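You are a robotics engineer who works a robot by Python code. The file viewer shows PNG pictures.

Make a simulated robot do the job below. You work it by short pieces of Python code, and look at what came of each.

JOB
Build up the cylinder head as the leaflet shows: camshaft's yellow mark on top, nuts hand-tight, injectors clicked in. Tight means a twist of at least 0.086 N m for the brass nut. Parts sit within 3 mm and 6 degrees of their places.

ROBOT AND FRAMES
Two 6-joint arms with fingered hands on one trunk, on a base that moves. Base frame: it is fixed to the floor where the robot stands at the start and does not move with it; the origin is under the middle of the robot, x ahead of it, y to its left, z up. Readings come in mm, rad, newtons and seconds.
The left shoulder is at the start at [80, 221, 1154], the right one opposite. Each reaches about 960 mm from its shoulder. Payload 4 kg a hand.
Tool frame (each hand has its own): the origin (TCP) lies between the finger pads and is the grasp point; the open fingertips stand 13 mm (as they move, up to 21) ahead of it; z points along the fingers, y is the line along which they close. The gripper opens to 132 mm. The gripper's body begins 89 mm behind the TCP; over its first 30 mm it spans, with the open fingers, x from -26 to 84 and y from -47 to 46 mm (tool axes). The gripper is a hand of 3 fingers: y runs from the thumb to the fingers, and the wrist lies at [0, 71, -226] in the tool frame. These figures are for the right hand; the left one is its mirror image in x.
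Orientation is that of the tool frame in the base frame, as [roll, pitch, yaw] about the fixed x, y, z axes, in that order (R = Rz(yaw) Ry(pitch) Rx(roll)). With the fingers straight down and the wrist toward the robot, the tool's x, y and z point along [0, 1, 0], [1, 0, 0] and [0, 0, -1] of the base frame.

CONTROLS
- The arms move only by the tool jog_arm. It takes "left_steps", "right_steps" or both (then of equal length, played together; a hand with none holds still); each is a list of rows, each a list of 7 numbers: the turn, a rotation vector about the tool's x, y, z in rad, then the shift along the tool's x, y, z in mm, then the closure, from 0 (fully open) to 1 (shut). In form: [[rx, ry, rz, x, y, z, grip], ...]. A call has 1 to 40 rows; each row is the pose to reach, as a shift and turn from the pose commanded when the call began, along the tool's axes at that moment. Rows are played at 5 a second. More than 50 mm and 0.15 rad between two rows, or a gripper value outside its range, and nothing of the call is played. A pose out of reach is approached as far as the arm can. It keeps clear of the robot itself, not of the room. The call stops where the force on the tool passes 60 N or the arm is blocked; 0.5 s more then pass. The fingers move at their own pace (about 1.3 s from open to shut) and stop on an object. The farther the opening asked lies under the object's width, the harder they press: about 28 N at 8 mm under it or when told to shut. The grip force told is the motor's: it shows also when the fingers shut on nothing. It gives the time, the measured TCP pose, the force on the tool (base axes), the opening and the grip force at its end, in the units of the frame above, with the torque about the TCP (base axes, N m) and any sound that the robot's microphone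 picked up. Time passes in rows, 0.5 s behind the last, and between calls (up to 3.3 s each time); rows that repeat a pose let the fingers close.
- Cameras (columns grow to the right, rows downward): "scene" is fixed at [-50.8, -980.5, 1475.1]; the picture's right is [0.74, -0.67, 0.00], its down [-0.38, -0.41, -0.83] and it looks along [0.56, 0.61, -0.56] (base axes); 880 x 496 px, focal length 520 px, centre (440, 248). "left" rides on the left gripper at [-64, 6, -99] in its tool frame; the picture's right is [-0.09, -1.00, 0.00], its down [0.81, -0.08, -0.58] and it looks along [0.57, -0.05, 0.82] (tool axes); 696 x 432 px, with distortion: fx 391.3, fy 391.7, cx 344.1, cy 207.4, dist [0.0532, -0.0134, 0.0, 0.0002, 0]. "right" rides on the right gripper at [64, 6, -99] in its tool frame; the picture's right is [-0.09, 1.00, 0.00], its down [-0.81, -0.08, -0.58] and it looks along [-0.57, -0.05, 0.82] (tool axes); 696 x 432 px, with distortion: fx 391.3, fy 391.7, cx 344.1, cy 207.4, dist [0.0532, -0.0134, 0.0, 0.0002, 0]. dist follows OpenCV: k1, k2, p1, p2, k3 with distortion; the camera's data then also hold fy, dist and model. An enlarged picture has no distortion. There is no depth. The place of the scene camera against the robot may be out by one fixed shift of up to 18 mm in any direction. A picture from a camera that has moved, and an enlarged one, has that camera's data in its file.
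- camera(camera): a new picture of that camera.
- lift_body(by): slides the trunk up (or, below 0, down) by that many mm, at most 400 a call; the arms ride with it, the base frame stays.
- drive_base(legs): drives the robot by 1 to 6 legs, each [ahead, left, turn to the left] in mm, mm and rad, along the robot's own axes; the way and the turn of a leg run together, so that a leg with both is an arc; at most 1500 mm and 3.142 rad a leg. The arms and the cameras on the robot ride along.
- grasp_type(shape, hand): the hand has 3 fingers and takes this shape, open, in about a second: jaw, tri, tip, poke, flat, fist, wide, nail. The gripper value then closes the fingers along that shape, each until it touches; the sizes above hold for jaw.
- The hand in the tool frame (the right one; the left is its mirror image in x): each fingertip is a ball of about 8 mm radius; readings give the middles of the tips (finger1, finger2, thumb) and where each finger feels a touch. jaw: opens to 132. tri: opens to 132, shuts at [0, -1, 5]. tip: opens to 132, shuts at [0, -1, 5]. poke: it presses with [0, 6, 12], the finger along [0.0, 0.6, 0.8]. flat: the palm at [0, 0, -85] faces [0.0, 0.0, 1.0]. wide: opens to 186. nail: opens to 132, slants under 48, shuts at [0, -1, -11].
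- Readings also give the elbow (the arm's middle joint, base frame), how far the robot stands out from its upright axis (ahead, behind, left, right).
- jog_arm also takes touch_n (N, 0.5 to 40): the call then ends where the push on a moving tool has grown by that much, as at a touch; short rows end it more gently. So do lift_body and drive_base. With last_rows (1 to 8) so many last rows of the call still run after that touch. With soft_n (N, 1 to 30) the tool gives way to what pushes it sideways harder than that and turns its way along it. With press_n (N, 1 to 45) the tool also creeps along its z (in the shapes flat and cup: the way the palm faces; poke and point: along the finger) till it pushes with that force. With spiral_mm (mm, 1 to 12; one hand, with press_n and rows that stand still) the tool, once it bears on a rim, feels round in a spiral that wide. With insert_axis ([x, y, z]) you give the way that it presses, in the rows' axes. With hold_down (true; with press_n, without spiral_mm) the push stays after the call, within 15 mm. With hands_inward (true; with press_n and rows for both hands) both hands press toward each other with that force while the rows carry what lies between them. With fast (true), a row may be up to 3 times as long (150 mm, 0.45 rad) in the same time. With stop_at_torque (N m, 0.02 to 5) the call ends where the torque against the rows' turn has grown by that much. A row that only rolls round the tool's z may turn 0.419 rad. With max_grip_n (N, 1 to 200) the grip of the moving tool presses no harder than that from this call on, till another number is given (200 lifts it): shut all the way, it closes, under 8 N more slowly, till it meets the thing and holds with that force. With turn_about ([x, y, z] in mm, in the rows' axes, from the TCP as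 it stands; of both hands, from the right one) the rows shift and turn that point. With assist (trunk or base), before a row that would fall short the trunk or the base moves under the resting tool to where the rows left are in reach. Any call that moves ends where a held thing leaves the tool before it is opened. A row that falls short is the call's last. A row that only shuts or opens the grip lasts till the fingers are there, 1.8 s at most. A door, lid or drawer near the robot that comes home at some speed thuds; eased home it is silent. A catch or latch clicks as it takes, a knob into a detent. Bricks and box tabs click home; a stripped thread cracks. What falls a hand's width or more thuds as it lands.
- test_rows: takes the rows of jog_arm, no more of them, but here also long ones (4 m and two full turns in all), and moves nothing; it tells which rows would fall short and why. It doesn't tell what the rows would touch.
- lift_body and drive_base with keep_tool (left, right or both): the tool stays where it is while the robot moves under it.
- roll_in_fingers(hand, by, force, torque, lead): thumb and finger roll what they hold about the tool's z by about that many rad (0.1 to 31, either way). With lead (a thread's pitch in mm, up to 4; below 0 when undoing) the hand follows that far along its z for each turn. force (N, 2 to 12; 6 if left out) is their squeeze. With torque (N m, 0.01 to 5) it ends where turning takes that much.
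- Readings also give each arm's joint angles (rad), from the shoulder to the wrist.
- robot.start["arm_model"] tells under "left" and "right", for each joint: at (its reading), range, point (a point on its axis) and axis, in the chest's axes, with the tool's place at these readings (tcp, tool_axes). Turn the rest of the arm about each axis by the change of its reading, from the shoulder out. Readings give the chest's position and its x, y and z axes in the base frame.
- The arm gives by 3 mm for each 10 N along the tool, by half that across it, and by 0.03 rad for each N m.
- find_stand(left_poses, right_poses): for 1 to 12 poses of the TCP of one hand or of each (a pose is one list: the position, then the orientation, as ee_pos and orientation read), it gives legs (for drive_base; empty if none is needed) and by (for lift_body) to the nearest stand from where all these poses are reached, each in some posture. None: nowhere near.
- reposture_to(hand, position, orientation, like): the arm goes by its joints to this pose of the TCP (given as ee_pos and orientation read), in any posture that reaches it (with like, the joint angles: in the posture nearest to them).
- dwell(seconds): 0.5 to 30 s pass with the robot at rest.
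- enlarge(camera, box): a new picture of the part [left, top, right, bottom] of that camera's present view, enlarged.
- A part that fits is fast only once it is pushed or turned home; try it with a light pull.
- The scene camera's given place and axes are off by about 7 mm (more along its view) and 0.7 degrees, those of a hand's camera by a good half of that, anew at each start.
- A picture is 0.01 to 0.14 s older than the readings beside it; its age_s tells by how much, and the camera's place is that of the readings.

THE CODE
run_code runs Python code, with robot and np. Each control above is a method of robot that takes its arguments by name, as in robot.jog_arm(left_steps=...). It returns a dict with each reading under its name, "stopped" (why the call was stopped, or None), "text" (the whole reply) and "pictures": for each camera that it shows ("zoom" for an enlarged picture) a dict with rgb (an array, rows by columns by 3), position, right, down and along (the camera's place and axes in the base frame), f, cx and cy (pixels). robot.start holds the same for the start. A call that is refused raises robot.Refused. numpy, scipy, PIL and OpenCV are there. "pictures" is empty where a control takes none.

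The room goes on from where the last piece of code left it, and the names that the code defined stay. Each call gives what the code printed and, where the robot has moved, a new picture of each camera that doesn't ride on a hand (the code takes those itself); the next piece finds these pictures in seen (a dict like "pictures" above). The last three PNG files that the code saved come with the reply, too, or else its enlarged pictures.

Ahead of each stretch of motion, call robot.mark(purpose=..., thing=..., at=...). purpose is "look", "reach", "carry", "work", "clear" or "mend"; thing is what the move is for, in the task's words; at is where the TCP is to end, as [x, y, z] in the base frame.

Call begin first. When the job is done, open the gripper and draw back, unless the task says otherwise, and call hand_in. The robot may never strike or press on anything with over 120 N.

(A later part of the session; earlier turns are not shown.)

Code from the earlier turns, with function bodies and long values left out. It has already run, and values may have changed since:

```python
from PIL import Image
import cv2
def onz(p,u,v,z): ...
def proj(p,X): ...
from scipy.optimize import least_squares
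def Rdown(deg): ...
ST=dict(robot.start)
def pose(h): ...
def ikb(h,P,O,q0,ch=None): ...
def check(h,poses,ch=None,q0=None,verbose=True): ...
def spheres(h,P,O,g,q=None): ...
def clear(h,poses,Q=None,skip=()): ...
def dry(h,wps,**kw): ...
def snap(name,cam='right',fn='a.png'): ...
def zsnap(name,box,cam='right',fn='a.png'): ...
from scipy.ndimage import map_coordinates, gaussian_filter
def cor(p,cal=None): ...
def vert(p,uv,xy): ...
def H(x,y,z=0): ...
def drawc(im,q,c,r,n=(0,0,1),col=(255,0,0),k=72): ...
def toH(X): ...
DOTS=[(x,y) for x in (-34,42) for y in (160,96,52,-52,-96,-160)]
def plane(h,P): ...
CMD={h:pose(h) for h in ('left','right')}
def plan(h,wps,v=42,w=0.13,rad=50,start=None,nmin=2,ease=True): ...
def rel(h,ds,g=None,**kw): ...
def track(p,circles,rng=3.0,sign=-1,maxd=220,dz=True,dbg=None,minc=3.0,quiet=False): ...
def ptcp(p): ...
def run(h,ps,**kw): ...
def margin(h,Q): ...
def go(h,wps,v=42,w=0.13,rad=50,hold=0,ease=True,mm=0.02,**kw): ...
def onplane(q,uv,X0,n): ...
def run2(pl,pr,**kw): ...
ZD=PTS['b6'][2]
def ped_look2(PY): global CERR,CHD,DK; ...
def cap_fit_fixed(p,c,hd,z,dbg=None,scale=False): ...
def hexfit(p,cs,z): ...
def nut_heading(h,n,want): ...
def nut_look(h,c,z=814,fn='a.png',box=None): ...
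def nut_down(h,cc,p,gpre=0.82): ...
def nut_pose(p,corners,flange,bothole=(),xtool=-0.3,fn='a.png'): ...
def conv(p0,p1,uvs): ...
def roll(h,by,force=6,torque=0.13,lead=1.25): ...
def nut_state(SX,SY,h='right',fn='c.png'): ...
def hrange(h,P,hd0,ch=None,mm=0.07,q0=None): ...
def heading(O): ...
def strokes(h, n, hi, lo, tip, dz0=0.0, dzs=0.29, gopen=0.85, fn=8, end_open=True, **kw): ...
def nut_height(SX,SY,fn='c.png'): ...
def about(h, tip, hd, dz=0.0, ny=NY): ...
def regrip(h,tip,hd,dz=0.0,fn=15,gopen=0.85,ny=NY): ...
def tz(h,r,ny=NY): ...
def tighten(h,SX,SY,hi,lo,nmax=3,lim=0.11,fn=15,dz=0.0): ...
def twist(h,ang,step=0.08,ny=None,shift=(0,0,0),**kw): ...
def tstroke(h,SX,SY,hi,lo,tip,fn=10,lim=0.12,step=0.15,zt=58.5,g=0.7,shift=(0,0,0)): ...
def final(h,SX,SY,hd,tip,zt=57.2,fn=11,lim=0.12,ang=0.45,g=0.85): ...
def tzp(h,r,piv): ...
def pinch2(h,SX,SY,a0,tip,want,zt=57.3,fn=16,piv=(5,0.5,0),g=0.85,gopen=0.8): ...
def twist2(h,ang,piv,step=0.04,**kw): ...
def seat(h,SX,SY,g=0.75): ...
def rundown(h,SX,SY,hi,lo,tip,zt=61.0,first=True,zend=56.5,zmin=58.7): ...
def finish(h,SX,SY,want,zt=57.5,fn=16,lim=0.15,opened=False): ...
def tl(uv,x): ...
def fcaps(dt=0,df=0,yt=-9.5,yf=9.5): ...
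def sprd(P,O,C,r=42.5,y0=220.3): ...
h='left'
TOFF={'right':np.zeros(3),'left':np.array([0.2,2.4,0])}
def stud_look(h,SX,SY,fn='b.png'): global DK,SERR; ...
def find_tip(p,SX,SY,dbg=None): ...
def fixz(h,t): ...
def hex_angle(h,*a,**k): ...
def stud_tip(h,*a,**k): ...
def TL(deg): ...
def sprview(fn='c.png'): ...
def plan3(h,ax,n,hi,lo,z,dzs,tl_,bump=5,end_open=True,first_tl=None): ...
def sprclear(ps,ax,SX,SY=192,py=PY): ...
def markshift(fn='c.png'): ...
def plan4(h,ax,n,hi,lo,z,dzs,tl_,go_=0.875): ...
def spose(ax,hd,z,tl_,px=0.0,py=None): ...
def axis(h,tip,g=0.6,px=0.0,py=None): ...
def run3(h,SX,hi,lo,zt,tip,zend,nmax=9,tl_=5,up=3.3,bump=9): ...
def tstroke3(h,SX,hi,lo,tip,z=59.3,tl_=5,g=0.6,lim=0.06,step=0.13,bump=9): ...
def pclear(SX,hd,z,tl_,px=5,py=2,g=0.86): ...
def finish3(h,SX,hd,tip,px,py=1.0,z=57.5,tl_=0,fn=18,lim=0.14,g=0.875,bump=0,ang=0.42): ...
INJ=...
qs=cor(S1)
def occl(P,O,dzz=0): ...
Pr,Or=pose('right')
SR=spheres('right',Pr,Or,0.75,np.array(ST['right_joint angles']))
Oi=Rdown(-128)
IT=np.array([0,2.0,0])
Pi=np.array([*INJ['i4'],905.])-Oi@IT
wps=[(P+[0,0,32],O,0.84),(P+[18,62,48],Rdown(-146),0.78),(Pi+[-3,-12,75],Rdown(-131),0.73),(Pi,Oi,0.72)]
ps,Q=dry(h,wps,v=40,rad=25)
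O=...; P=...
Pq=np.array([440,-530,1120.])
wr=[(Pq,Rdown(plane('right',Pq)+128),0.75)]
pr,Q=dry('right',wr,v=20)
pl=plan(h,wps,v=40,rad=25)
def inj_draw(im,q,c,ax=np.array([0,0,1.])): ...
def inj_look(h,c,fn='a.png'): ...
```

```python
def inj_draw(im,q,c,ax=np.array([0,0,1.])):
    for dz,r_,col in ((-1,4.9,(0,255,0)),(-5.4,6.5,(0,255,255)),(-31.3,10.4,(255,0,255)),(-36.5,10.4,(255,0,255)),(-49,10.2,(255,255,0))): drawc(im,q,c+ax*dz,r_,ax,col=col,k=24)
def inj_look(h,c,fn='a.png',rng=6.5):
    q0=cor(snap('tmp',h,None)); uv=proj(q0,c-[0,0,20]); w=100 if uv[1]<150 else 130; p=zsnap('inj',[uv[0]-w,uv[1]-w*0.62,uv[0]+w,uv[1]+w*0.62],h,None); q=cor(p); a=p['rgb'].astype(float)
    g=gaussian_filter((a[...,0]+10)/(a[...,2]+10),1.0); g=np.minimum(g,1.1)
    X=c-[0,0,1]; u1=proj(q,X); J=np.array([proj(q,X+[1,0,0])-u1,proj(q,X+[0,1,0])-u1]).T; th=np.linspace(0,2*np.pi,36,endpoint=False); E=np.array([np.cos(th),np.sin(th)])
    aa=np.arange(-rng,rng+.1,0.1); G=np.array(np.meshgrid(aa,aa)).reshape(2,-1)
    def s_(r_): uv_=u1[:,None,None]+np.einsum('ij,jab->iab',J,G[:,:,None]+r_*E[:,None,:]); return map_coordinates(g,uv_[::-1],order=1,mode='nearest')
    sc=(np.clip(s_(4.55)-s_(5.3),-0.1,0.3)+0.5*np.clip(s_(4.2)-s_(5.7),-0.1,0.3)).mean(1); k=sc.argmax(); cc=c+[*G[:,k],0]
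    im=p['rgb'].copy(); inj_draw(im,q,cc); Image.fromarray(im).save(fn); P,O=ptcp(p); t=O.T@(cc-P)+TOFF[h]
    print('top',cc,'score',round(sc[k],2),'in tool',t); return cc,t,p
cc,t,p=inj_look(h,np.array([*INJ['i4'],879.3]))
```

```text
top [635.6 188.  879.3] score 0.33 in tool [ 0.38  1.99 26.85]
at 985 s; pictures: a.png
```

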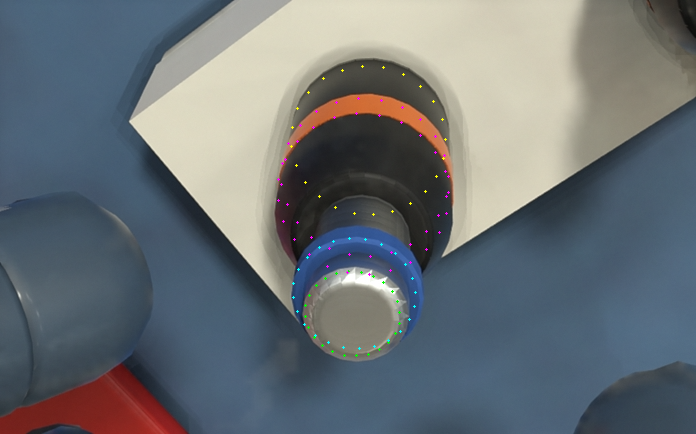

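```python
Pc,Oc=CMD[h]; D=Oc@np.array([0.6*(t[0]-0.3),0.6*(t[1]-2),0]); dz=852-Pc[2]
robot.mark(purpose='reach',thing='injector',at=(Pc+D+[0,0,dz]).tolist())
r=go(h,[(Pc+D+[0,0,dz*0.5],Oc,0.72),(Pc+D+[0,0,dz],Oc,0.75)],v=16,rad=8)
cc,t,p=inj_look(h,cc)
```

```text
t=987.0 left pos=[632.2 189.3 852.7] head=231.9 z=[0.004, -0.002, -1.0] F=[-0.5, -0.3, 0.7] T=[0.02, -0.02, 0.01] w=33.3 gf=0.0 
top [637.  186.9 879.3] score 0.26 in tool [  3.57   0.15 -26.31]
at 987 s; pictures: scene, a.png
```

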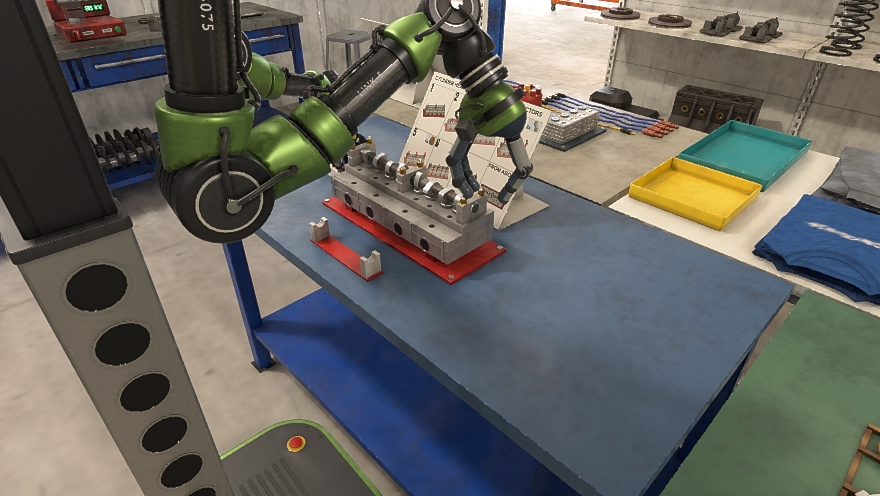

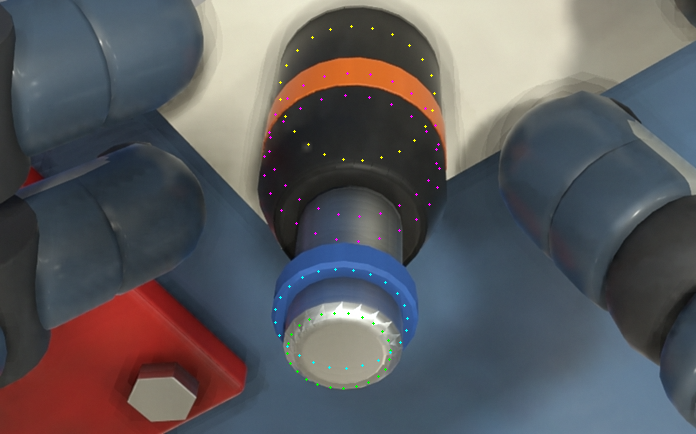

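```python
D=CMD[h][1]@np.array([1.1,-1.0,1.0])
r=rel(h,[D,D,D],[0.8,1,1],max_grip_n=12); print(ST['left_fingertips'])
pg=zsnap('injg',[215,75,445,300],h,'a.png')
```

```text
t=988.8 left pos=[634.6 189.4 851.4] head=231.9 z=[0.004, -0.002, -1.0] F=[-0.17, -0.29, 0.48] T=[0.01, 0.04, 0.02] w=11.6 gf=8.3 
    {'left_touch': [[-8.0, 8.4, 4.7], [6.8, 10.0, 5.4], [0.2, -8.2, 5.0]]}
[[-11.5, 13.8, 5.7], [12.0, 13.8, 4.2], [-0.3, -14.3, 3.8]]
at 989 s; pictures: scene, a.png
```

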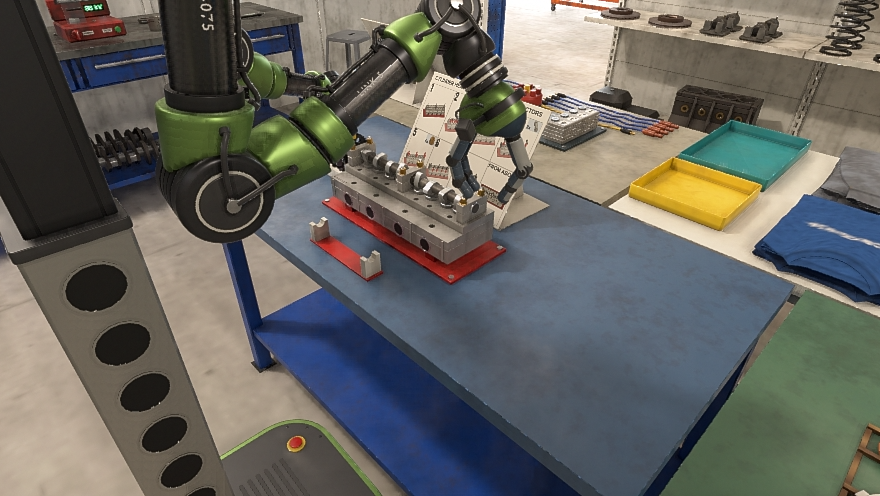

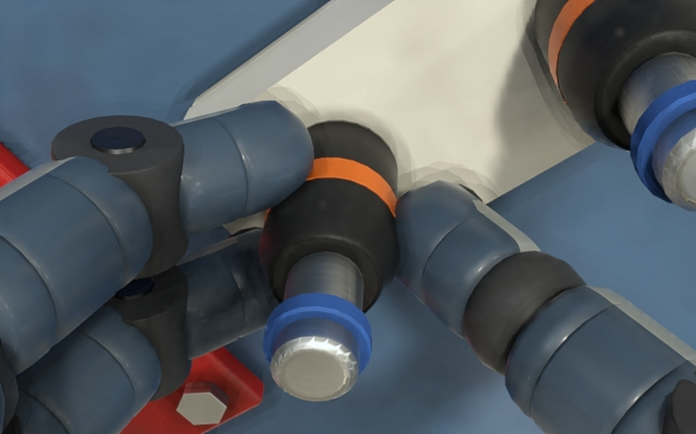

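```python
Pc,Oc=CMD[h]; robot.mark(purpose='carry',thing='injector',at=H(-68,-140,40).tolist())
r=rel(h,[[0,0,z] for z in (4,12,22,34,50,70,86,94)])
pg2=zsnap('injg2',[215,75,445,300],h,'a.png'); print(ST['left_fingertips'])
uv=proj(qs,pose(h)[0]-[0,0,10]); zsnap('s',[uv[0]-30,uv[1]-20,uv[0]+30,uv[1]+20],'scene','b.png')
```

```text
t=990.9 left pos=[635.3 188.9 943. ] head=231.9 z=[0.004, -0.002, -1.0] F=[-0.4, -0.4, -0.2] T=[0.01, 0.01, -0.03] w=12.8 gf=12.1 
    {'left_touch': [[-7.5, 9.0, 5.0], [6.3, 9.2, 4.9], [1.0, -7.9, 4.0]]}
[[-12.3, 13.6, 4.9], [12.0, 13.8, 4.2], [-0.7, -13.2, 2.7]]
at 991 s; pictures: scene, a.png, b.png
```

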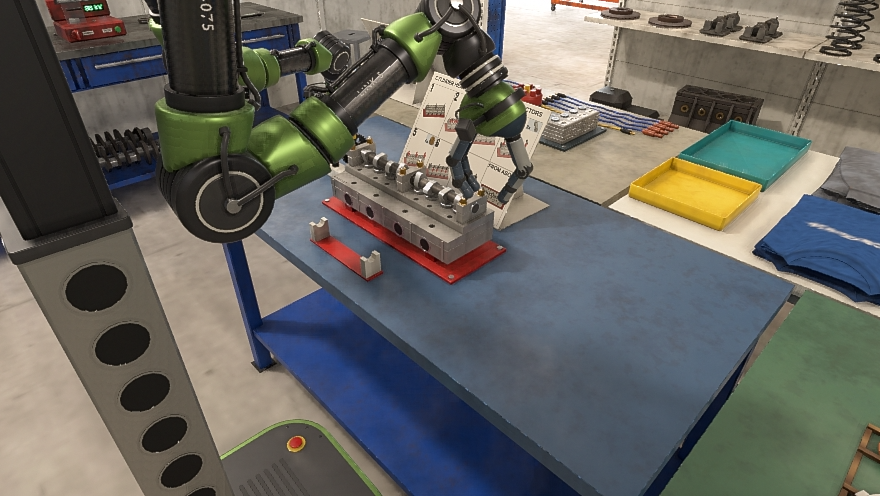

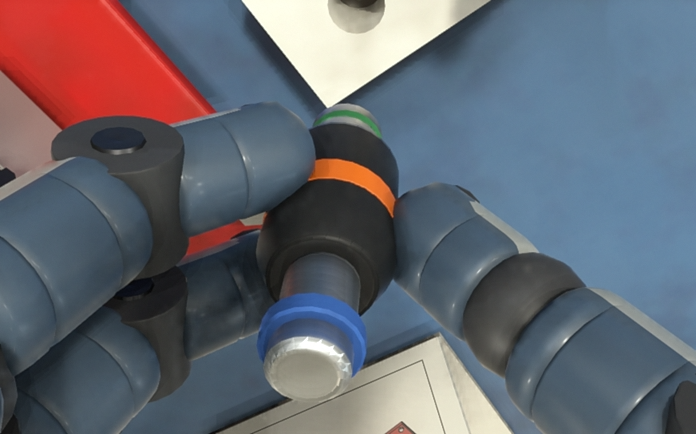

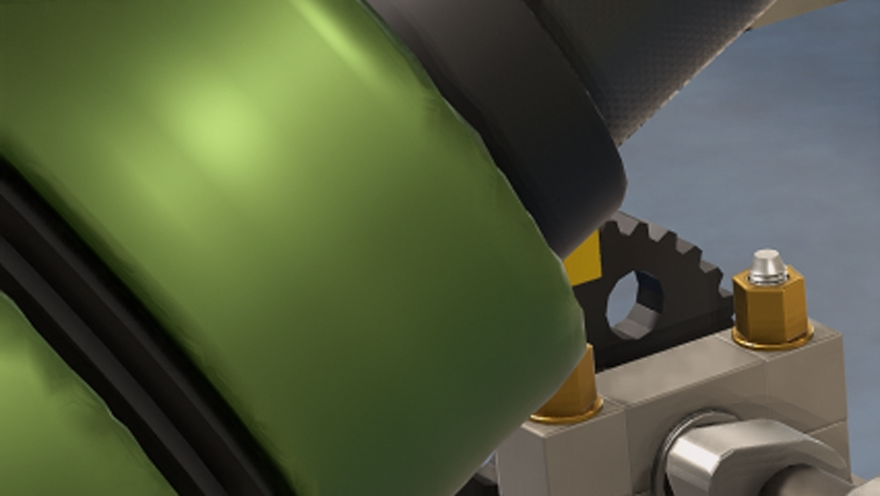

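```python
P,O=CMD[h]; Oh=Rdown(-109); Ph=H(-68,-140,-18+62)-Oh@[0,2.2,0]
wps=[(P+[-75,-15,20],Rdown(-122),1),(np.array([528,90,968.]),Rdown(-114),1),(Ph+[-18,60,14],Rdown(-110),1),(Ph+[0,0,8],Oh,1),(Ph,Oh,1)]
ps,Q=dry(h,wps,v=38,rad=35); print(margin(h,Q),min(sprclear(ps,H(27,192)[:2],27)))
assert min(sprclear(ps,H(27,192)[:2],27))>12
robot.mark(purpose='carry',thing='injector',at=Ph.tolist())
r=go(h,wps,v=38,rad=35)
pg3=zsnap('injg3',[215,20,445,300],h,'a.png')
def holeview(y,z=15,fn='b.png'):
    uv=proj(qs,H(-68,y,z)); return zsnap('sI',[uv[0]-45,uv[1]-27,uv[0]+45,uv[1]+24],'scene',fn)
ph=holeview(-140,25)
```

```text
left rows 16 ikerr 0.0 qmin [-0.7  -0.1   1.12 -0.7  -1.75 -2.38] qmax [ 0.3   0.35  1.74 -0.46 -0.99 -1.23] low elbow [ 158.   -5. 1207.]
{'head': (31, 'fing', 15), 'ped1': (29, 'fing', 4), 'ped2': (25, 'fing', 10), 'ped3': (21, 'fing', 15), 'cam': (18, 'fing', 15), 'spr': (15, 'fing', 3), 'rack': (51, 'fing', 0)}
[1.17 1.05 0.83 2.16 0.26 0.62] 25.1
t=994.7 left pos=[ 561.9 -258.3  947.9] head=250.9 z=[-0.001, 0.001, -1.0] F=[-0.6, 0.3, -1.1] T=[0.01, 0.02, 0.0] w=12.7 gf=11.6 
    {'left_touch': [[-8.0, 9.0, 5.0], [6.8, 9.8, 5.5], [0.1, -8.1, 3.8]]}
at 995 s; pictures: scene, a.png, b.png
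```

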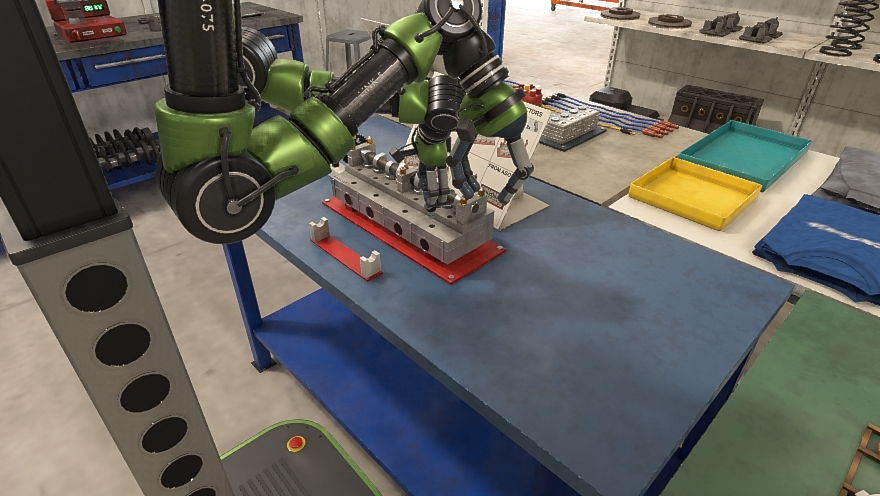

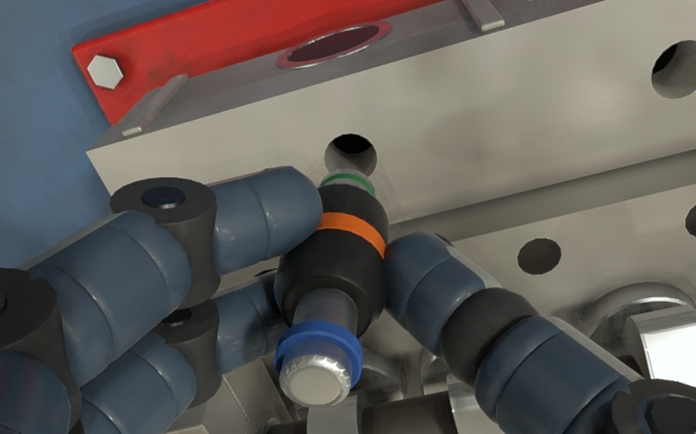

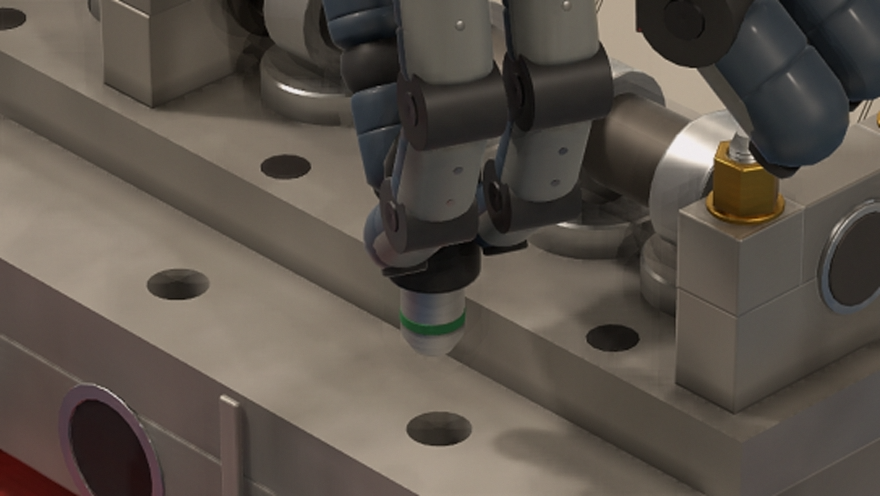

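```python
P,O=pose(h); axy=(P+O@[0,2.2,35])[:2]
for n,uv in (('ring',(433,314)),('body bottom',(436,270)),('tip front',(434,357))): print(n,(toH(vert(ph,uv,axy))).round(1),'below TCP',round(CMD[h][0][2]-vert(ph,uv,axy)[2],1))
print('hole',toH(onz(cor(ph),439,428,ZD-18)).round(1))
print('wall',[toH(onz(cor(ph),*uv,ZD-18)).round(1) for uv in ((200,212),(600,438))],[toH(onz(cor(ph),*uv,ZD)).round(1) for uv in ((200,140),(740,440))])
pz=zsnap('injz',[275,95,395,170],h,'a.png')
uv=proj(qs,H(-68,-140,-5)); pzs=zsnap('sZ',[uv[0]-20,uv[1]-14,uv[0]+20,uv[1]+9],'scene','b.png')
```

```text
ring [ -70.7 -141.4   12.8] below TCP 31.5
body bottom [ -70.1 -141.9   23.8] below TCP 20.5
tip front [ -70.5 -141.5    1.9] below TCP 42.4
hole [ -68.  -140.3  -18. ]
wall [array([-42.1, -30.3, -18. ]), array([ -45.2, -167.9,  -18. ])] [array([-40. , -28.9,   0. ]), array([ -44.7, -209.6,    0. ])]
at 995 s; pictures: a.png, b.png
```

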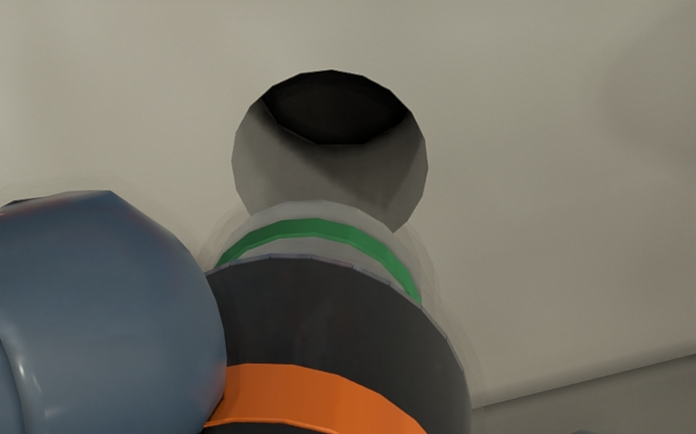

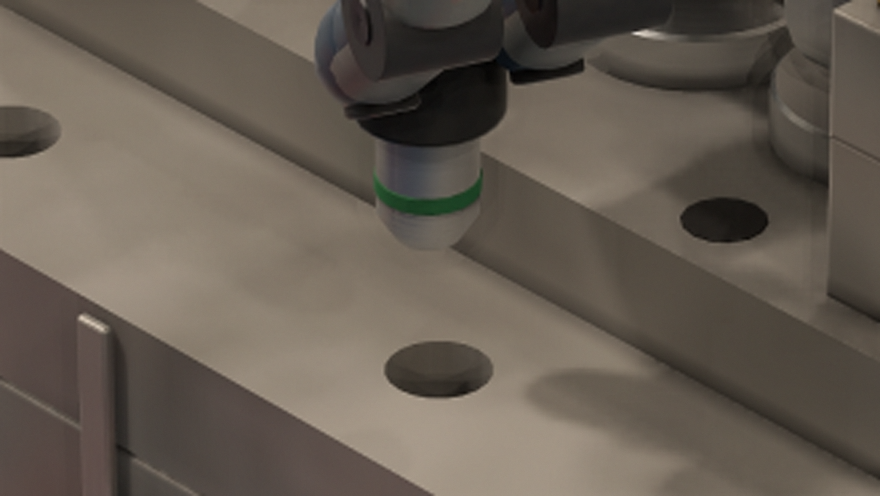

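```python
def ring_pose(p,ztool=32.0,dbg=None):
    q=cor(p); P,O=ptcp(p); a=p['rgb'].astype(float); gm=(a[...,1]>1.35*a[...,0])&(a[...,1]>1.15*a[...,2])&(a[...,1]>45)
    n,lab,st,_=cv2.connectedComponentsWithStats(gm.astype(np.uint8)); k=1+st[1:,4].argmax(); gm=lab==k
    cols=np.nonzero(gm.any(0))[0]; cols=cols[3:-3:3]; pts=[(u,np.nonzero(gm[:,u])[0].min()-0.5) for u in cols]
    X0=P+O@[0,0,ztool+1.2]; E=np.array([O.T@(onplane(q,uv,X0,O[:,2])-P) for uv in pts])[:,:2]
    s=least_squares(lambda x:np.linalg.norm(E-x,axis=1)-7.15,E.mean(0)+[5,0],loss='cauchy',f_scale=0.15); s2=least_squares(lambda x:np.linalg.norm(E-x[:2],axis=1)-x[2],[*s.x,7.15],loss='cauchy',f_scale=0.15)
    c=np.array([*s.x,ztool+1.2])
    if dbg is not None: drawc(dbg,q,P+O@c,7.15,O[:,2],k=30)
    return c,s2.x[2]
def hole_look(h,y,ztool=32.0,fn='a.png'):
    global IERR
    p=zsnap('injz',[270,85,400,175],h,None); q=cor(p); dbg=p['rgb'].copy(); P,O=ptcp(p)
    c,rr=ring_pose(p,ztool,dbg)
    p2=zsnap('tmp2',[380,30,600,200],h,None)
    d=track([p,p2],[(H(-68,yy,-18),7.2) for yy in (-140,-52,52,140) if yy>=y]+[(H(x,yy),5.95) for x,yy in DOTS],rng=3.5,maxd=260,dbg=dbg,minc=1.0)
    d=np.zeros(3) if d is None else d; drawc(dbg,q,H(-68,y,-18)+d,7.2,col=(0,255,255),k=30)
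    IERR=P+O@c-H(-68,y,-18)-d; Image.fromarray(dbg).save(fn); print('ring in tool',c,'r',round(rr,2),'ring rel. hole',IERR,'along scene right',round(IERR[:2]@[0.74,-0.67],1)); return c
c=hole_look(h,-140)
def top_tool(h,fn='c.png'):
    P,O=pose(h); cc,t,p=inj_look(h,P+O@np.array([0,0,-28.]),fn); return t-TOFF[h]
tt=top_tool(h); print('lean in tool',np.degrees((tt-c)[:2]/61))
```

```text
track [ 1.21  0.3  -0.42] inliers 124 / 127
ring in tool [-0.13 -0.59 33.2 ] r 7.12 ring rel. hole [-1.5   0.11 29.15] along scene right -1.2
top [ 561.02 -260.02  975.9 ] score 0.24 in tool [ -3.11   3.62 -28.98]
lean in tool [-2.99  1.7 ]
at 995 s; pictures: a.png, c.png
```

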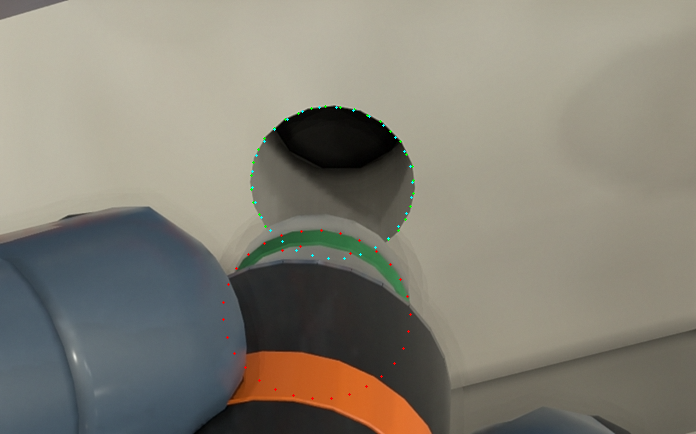

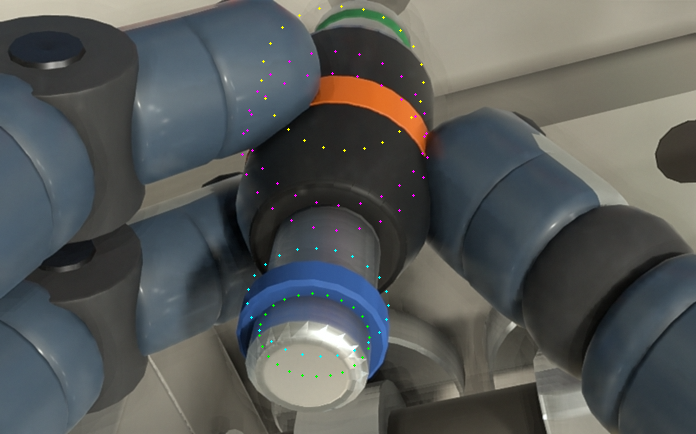

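```python
D=np.array([1.1,-0.3,0]); robot.mark(purpose='carry',thing='injector',at=H(-68,-140,3).tolist())
r=rel(h,[D*0.6+[0,0,-4]]+[D+[0,0,-z] for z in (9,14,18,21,24,27,30,33,35,37,39,40.5,42)],touch_n=6)
print(r['text'][-400:]); ph=holeview(-140,10); zsnap('injg3',[215,75,445,300],h,'a.png')
```

```text
t=998.0 left pos=[ 565.9 -258.3  906. ] head=250.9 z=[-0.003, 0.002, -1.0] F=[-3.1, 1.8, 3.9] T=[-0.01, 0.01, 0.0] w=12.9 gf=12.6 
    {'left_touch': [[-8.0, 9.3, 4.7], [6.9, 9.6, 3.5], [0.3, -8.1, 3.8]], 'heard': 'snap'}
right_elbow: [95.1, -440.4, 1210.7]
left joints allow a turn about the tool's z of: [1.571, -4.363]
trunk travel left (down, up): [-835.0, 5.0]
robot x, y, heading: [78.2, -226.4, 0.012]
stands out: [536.0, 290.0, 321.0, 373.0]
chest position: [80.3, -226.0, 1582.1]
chest axes: [[1.0, 0.0083, -0.0009], [-0.0083, 1.0, 0.0004], [0.0009, -0.0004, 1.0]]
heard: snap
stops so far: 1, the hardest at 98 N
at 998 s; pictures: scene, b.png, a.png
```

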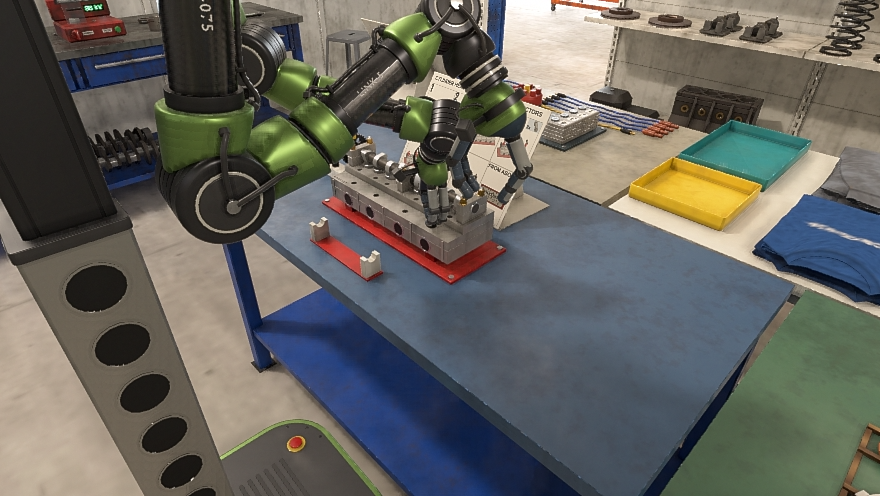

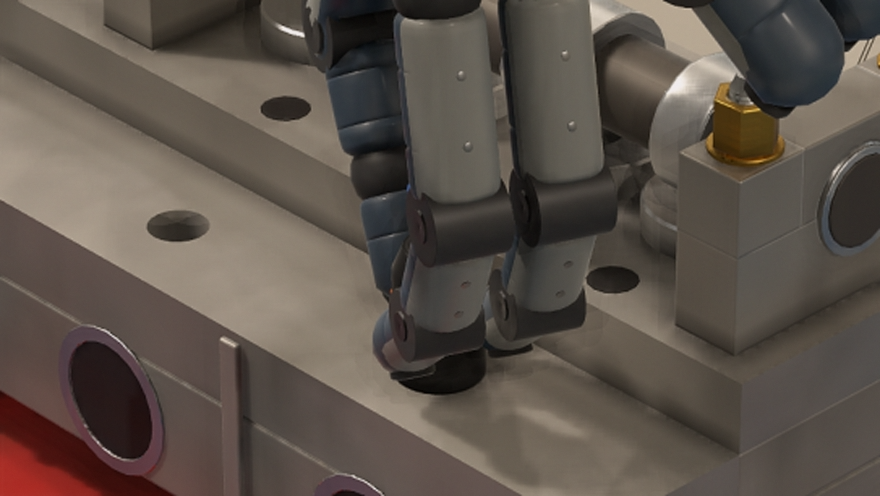

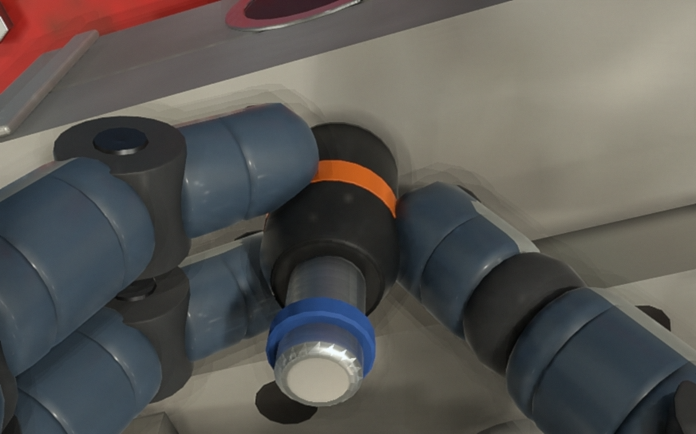

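```python
robot.mark(purpose='work',thing='injector',at=(pose(h)[0]+[0,0,2.5]).tolist())
r=rel(h,[[-0.3,0.2,z] for z in (0.8,1.4,2.0,2.5,2.5,2.5)],touch_n=7)
ph=holeview(-140,10); zsnap('injg3',[215,75,445,300],h,'a.png')
```

```text
t=999.3 left pos=[ 565.4 -258.1  906. ] head=250.9 z=[-0.003, 0.002, -1.0] F=[-0.78, 2.36, -1.71] T=[-0.02, 0.0, -0.01] w=11.8 gf=12.2 
    {'left_touch': [[-8.0, 9.5, 4.9], [7.3, 8.6, 4.7], [0.1, -8.5, 3.7]]}
at 999 s; pictures: scene, b.png, a.png
```

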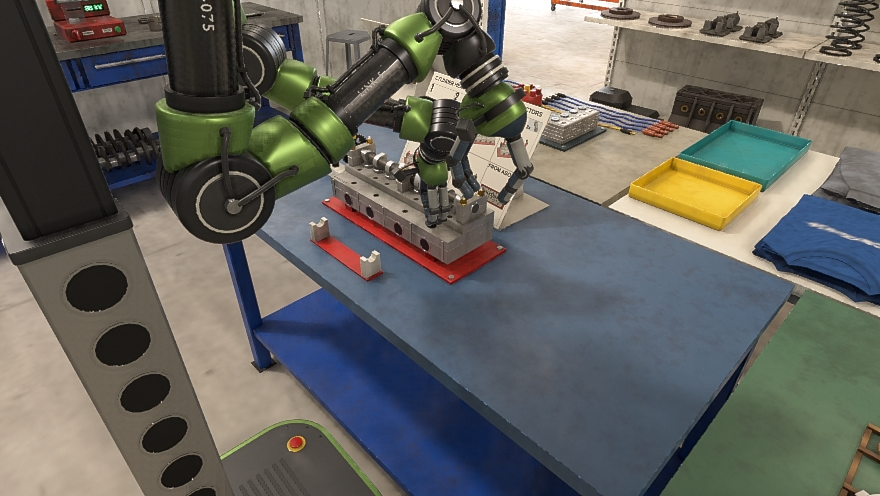

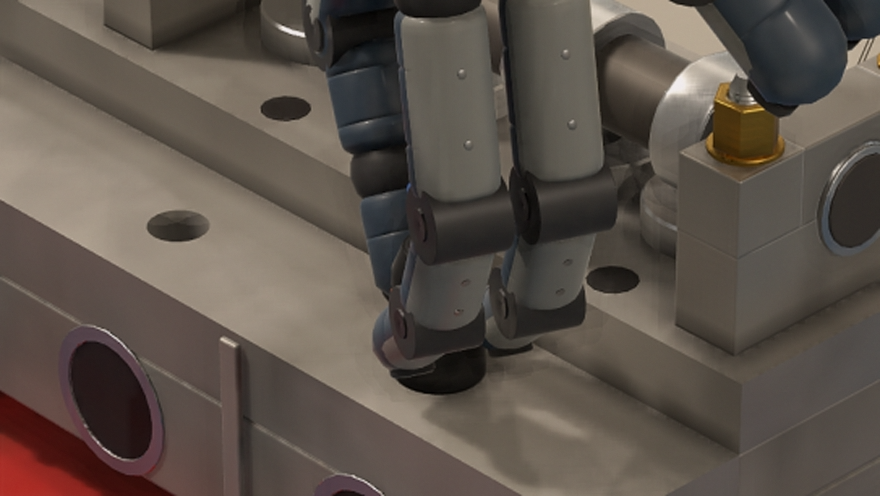

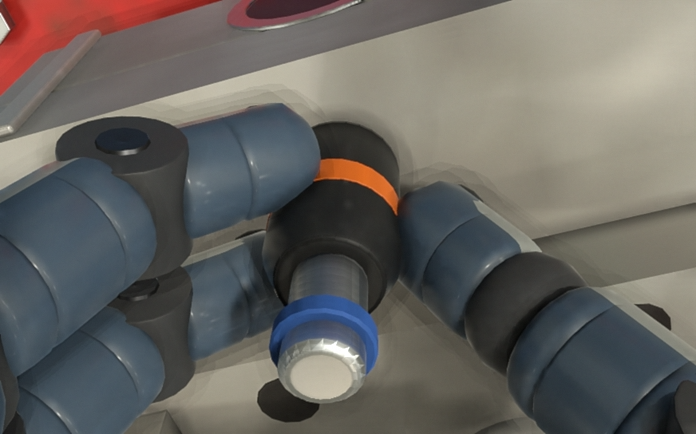

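```python
r=rel(h,[[0,0.3,z] for z in (0.6,1.1,1.1,1.1)])
ph=holeview(-140,10)
```

```text
t=1000.2 left pos=[ 565.8 -258.6  907.5] head=250.9 z=[-0.003, 0.0, -1.0] F=[-1.08, 1.36, -5.11] T=[-0.03, -0.01, -0.01] w=11.9 gf=12.0 
    {'left_touch': [[-8.5, 8.5, 4.3], [6.6, 10.3, 5.4], [0.1, -8.2, 4.0]]}
at 1000 s; pictures: scene, b.png
```

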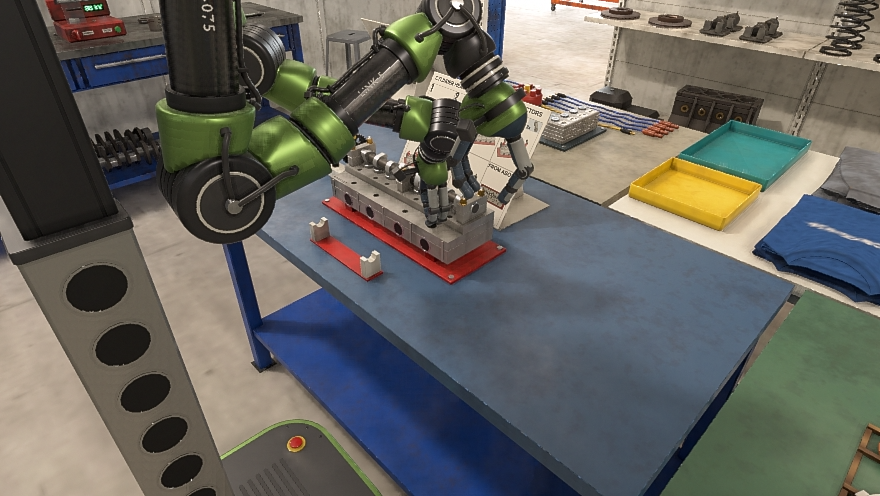

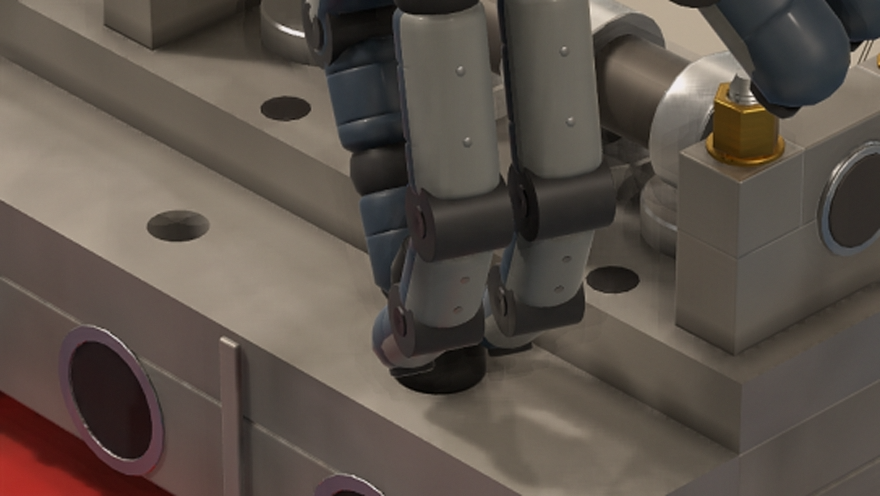

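```python
def to_rack(name,hd=-128,zh=905):
    P,O=CMD[h]; Oi=Rdown(hd); Pi=np.array([*INJ[name],zh])+[1.5,-0.5,0]-Oi@IT; P0=P-[0,0,1.2]
    robot.mark(purpose='clear',thing='injector',at=(P+[0,0,55]).tolist())
    r=run(h,[(P0,O,1.0),(P0,O,0.76)])
    wps=[(P0+[0,0,58],O,0.75)]+([(np.array([528,max(P[1]+70,20),972.]),Rdown(-114),0.74)] if P[1]<0 else [])+[(np.array([535,135,975.]),Rdown(-120),0.74),(Pi+[-25,-15,45],Rdown(hd+2),0.72),(Pi,Oi,0.72)]
    ps,Q=dry(h,wps,v=42,rad=28); cl=min(sprclear(ps,H(27,192)[:2],27)); print(margin(h,Q),cl); assert cl>12
    robot.mark(purpose='reach',thing='injector',at=Pi.tolist())
    return go(h,wps,v=42,rad=28)
r=to_rack('i3')
cc,t,p=inj_look(h,np.array([*INJ['i3'],879.3])+[2,0,0]); ph=holeview(-140,10)
```

```text
t=1002.3 left pos=[ 565.3 -258.3  907.5] head=250.9 z=[-0.001, 0.001, -1.0] F=[0.7, 0.0, 0.1] T=[0.01, 0.0, -0.02] w=31.3 gf=0.0 
left rows 17 ikerr 0.0 qmin [-0.7  -0.1   1.03 -0.7  -1.76 -2.46] qmax [ 0.41  0.37  1.76 -0.42 -0.79 -1.19] low elbow [ 155.   -7. 1206.]
{'head': (9, 'fing', 0), 'ped1': (28, 'thumb', 9), 'ped2': (19, 'thumb', 4), 'ped3': (16, 'fing', 0), 'cam': (11, 'thumb', 0), 'spr': (21, 'thumb', 10), 'rack': (7, 'fing', 16)}
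[1.17 1.05 0.8  2.16 0.25 0.55] 28.0
t=1006.8 left pos=[632.7 238.6 906.4] head=232.3 z=[0.002, -0.002, -1.0] F=[0.5, 0.2, -0.1] T=[0.03, 0.01, -0.01] w=35.8 gf=0.1 
top [632.2 238.4 879.3] score 0.28 in tool [-1.23  2.28 26.78]
at 1007 s; pictures: scene, a.png, b.png
```

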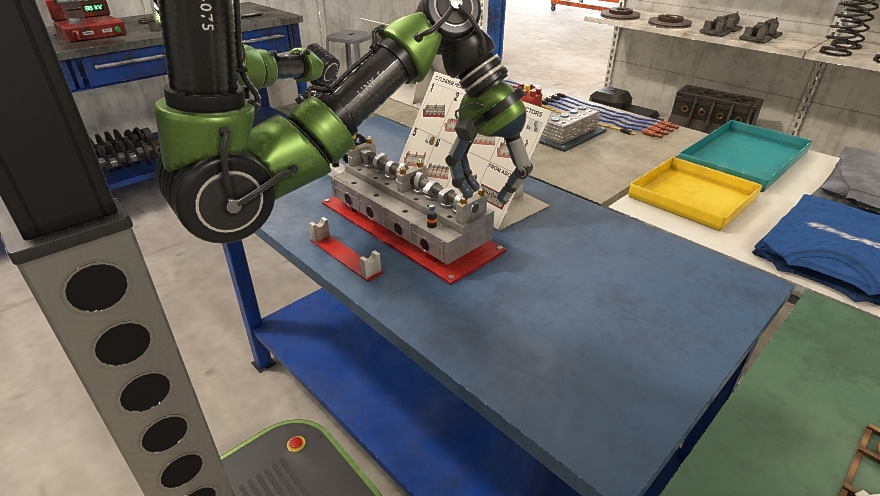

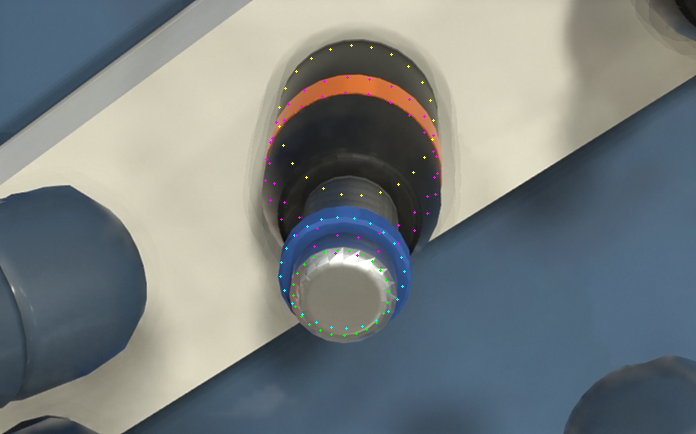

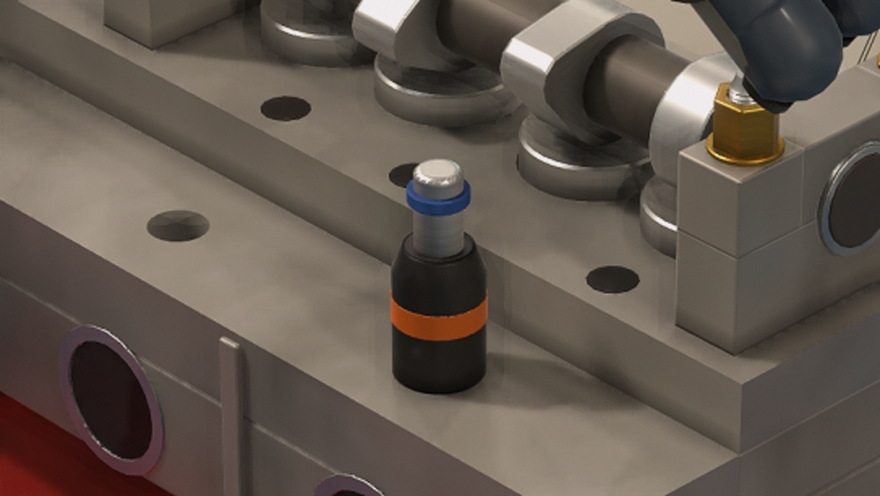

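```python
def inj_down(t):
    Pc,Oc=CMD[h]; D=Oc@np.array([0.7*(t[0]+1.0),0.7*(t[1]-3.5),0]); dz=851.3-Pc[2]
    robot.mark(purpose='reach',thing='injector',at=(Pc+D+[0,0,dz]).tolist())
    r=go(h,[(Pc+D+[0,0,dz*0.5],Oc,0.72),(Pc+D+[0,0,dz],Oc,0.75)],v=16,rad=8)
    return band_look()
def band_pose(p,ztool,dbg=None,r0=10.65):
    q=cor(p); P,O=ptcp(p); a=p['rgb'].astype(float); gm=(a[...,0]>1.55*a[...,1])&(a[...,1]>1.35*a[...,2])&(a[...,0]>90)
    n,lab,st,ce=cv2.connectedComponentsWithStats(gm.astype(np.uint8)); u0=proj(q,P+O@[-8,0,ztool]); k=1+np.argmax([s_[4]/(1+(np.linalg.norm(c_-u0)/60)**2) for s_,c_ in zip(st[1:],ce[1:])]); gm=lab==k
    cols=np.nonzero(gm.any(0))[0]; cols=cols[8:-8:3]; pts=[(u,np.nonzero(gm[:,u])[0].max()+0.5) for u in cols]
    X0=P+O@[0,0,ztool]; E=np.array([O.T@(onplane(q,uv,X0,O[:,2])-P) for uv in pts])[:,:2]
    s=least_squares(lambda x:np.linalg.norm(E-x,axis=1)-r0,E.mean(0)+[7,0],loss='cauchy',f_scale=0.15); c=np.array([*s.x,ztool])
    if dbg is not None: drawc(dbg,q,P+O@c,r0,O[:,2],k=30,col=(0,255,0))
    return c+TOFF[h]
def band_look(fn='a.png'):
    p=zsnap('injg',[215,75,445,300],h,None); dbg=p['rgb'].copy(); c=band_pose(p,CMD[h][0][2]-848.3,dbg); Image.fromarray(dbg).save(fn); print('band in tool',c); return c
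print('reference when held',band_pose(pg,851.4-848.3))
c=inj_down(t)
```

```text
reference when held [1.04 2.88 3.1 ]
t=1008.4 left pos=[634.2 240.2 851.8] head=232.3 z=[0.002, -0.002, -1.0] F=[0.3, 0.3, -0.1] T=[0.02, -0.01, 0.01] w=32.5 gf=0.1 
band in tool [-0.55  4.07  3.04]
at 1008 s; pictures: scene, a.png
```

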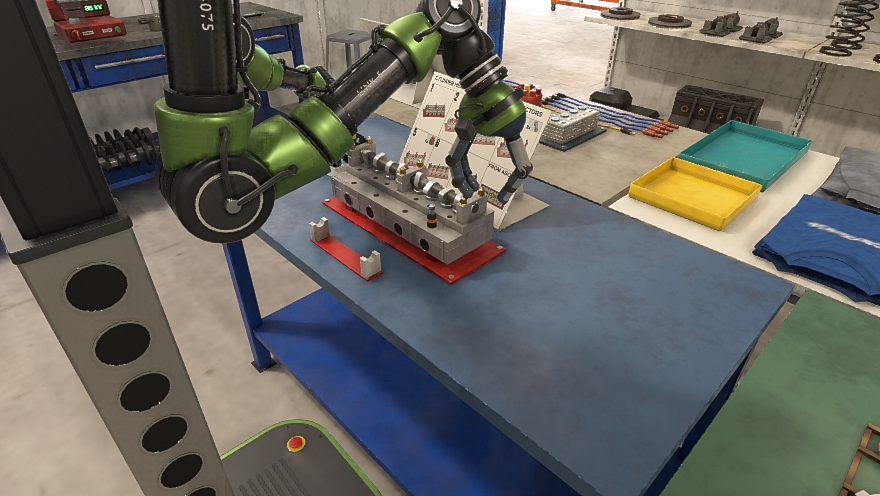

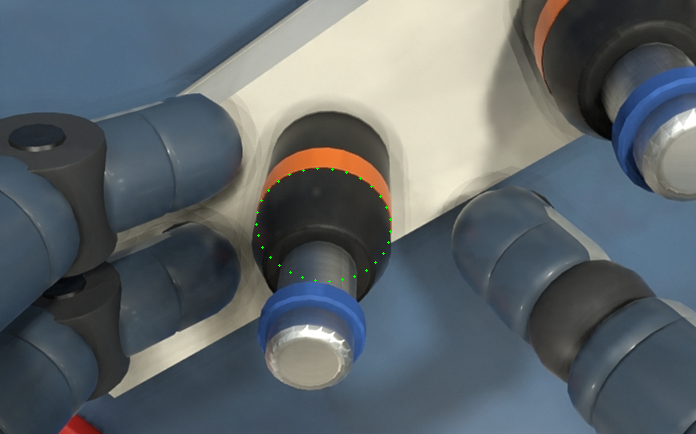

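```python
def inj_take(c):
    D=CMD[h][1]@np.array([0.6*(c[0]-1.0),0.6*(c[1]-2.9),0]); D[2]=np.clip(851.3-CMD[h][0][2],-1,1)
    r=rel(h,[D,D,D],[0.8,1,1],max_grip_n=12); print(ST['left_fingertips'])
    assert 9<r['left_grip_width']<15 and all(t is not None for t in r['left_touch']); return r
def inj_carry(y,hd,zh=56):
    P,O=CMD[h]; Oh=Rdown(hd); Ph=H(-68,y,-18+zh)-Oh@[0,2.2,0]+[1.0,0,0]
    first=[(P+[0,0,z],O,1.0) for z in (4,12,23,38)]
    wps=[(P+[0,0,85],O,1),(np.array([545,min(P[1]-25,175),964.]),Rdown(-120),1)]+([(np.array([528,90,968.]),Rdown(-112),1),(Ph+[-14,min(50,75-Ph[1]),18],Rdown(hd-2),1)] if y<100 else [(np.array([526,85,966.]),Rdown(hd-6),1)])+[(Ph+[0,0,12],Oh,1),(Ph,Oh,1)]
    ps=first+plan(h,wps,v=38,rad=30,start=first[-1][:2],ease=True); e,Q=check(h,ps); cl=min(sprclear(ps,H(27,192)[:2],27)); print(clear(h,ps,Q),margin(h,Q),cl); assert cl>12 and e<1 and margin(h,Q).min()>0.05
    robot.mark(purpose='carry',thing='injector',at=Ph.tolist())
    return run(h,ps)
r=inj_take(c); r=inj_carry(-52,-99)
c=hole_look(h,-52); ph=holeview(-52,15)
```

```text
t=1010.4 left pos=[633.9 240.2 851.1] head=232.3 z=[0.002, -0.002, -1.0] F=[-0.42, -0.1, 0.04] T=[-0.03, -0.02, 0.0] w=13.4 gf=9.8 
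    {'left_touch': [[-7.9, 9.9, 5.0], [7.3, 10.2, 4.7], [1.4, -8.1, 4.3]]}
[[-12.2, 13.7, 5.8], [12.2, 15.4, 4.9], [0.1, -14.6, 4.5]]
left rows 19 ikerr 0.0 qmin [-0.54 -0.09  0.8  -0.7  -1.78 -2.47] qmax [ 0.4   0.37  1.73 -0.41 -0.61 -1.24] low elbow [ 160.   -5. 1206.]
{'table': (42, 'fing', 0), 'head': (25, 'fing', 18), 'ped1': (31, 'fing', 10), 'ped2': (11, 'thumb', 18), 'cam': (19, 'fing', 18), 'spr': (22, 'fing', 9), 'rack': (-26, 'fing', 0)} [1.32 1.06 0.76 2.17 0.22 0.54] 32.0
t=1015.8 left pos=[ 561.1 -168.4  942.1] head=261.0 z=[-0.001, 0.002, -1.0] F=[0.0, -0.1, -0.9] T=[0.0, -0.01, -0.01] w=13.4 gf=11.9 
    {'left_touch': [[-8.6, 9.9, 5.1], [7.2, 11.5, 4.9], [0.1, -6.8, 4.4]]}
track [-0.67  0.46  0.8 ] inliers 77 / 78
ring in tool [-0.98 -0.27 33.2 ] r 7.1 ring rel. hole [-0.73  2.2  22.5 ] along scene right -2.0
at 1016 s; pictures: scene, a.png, b.png
```

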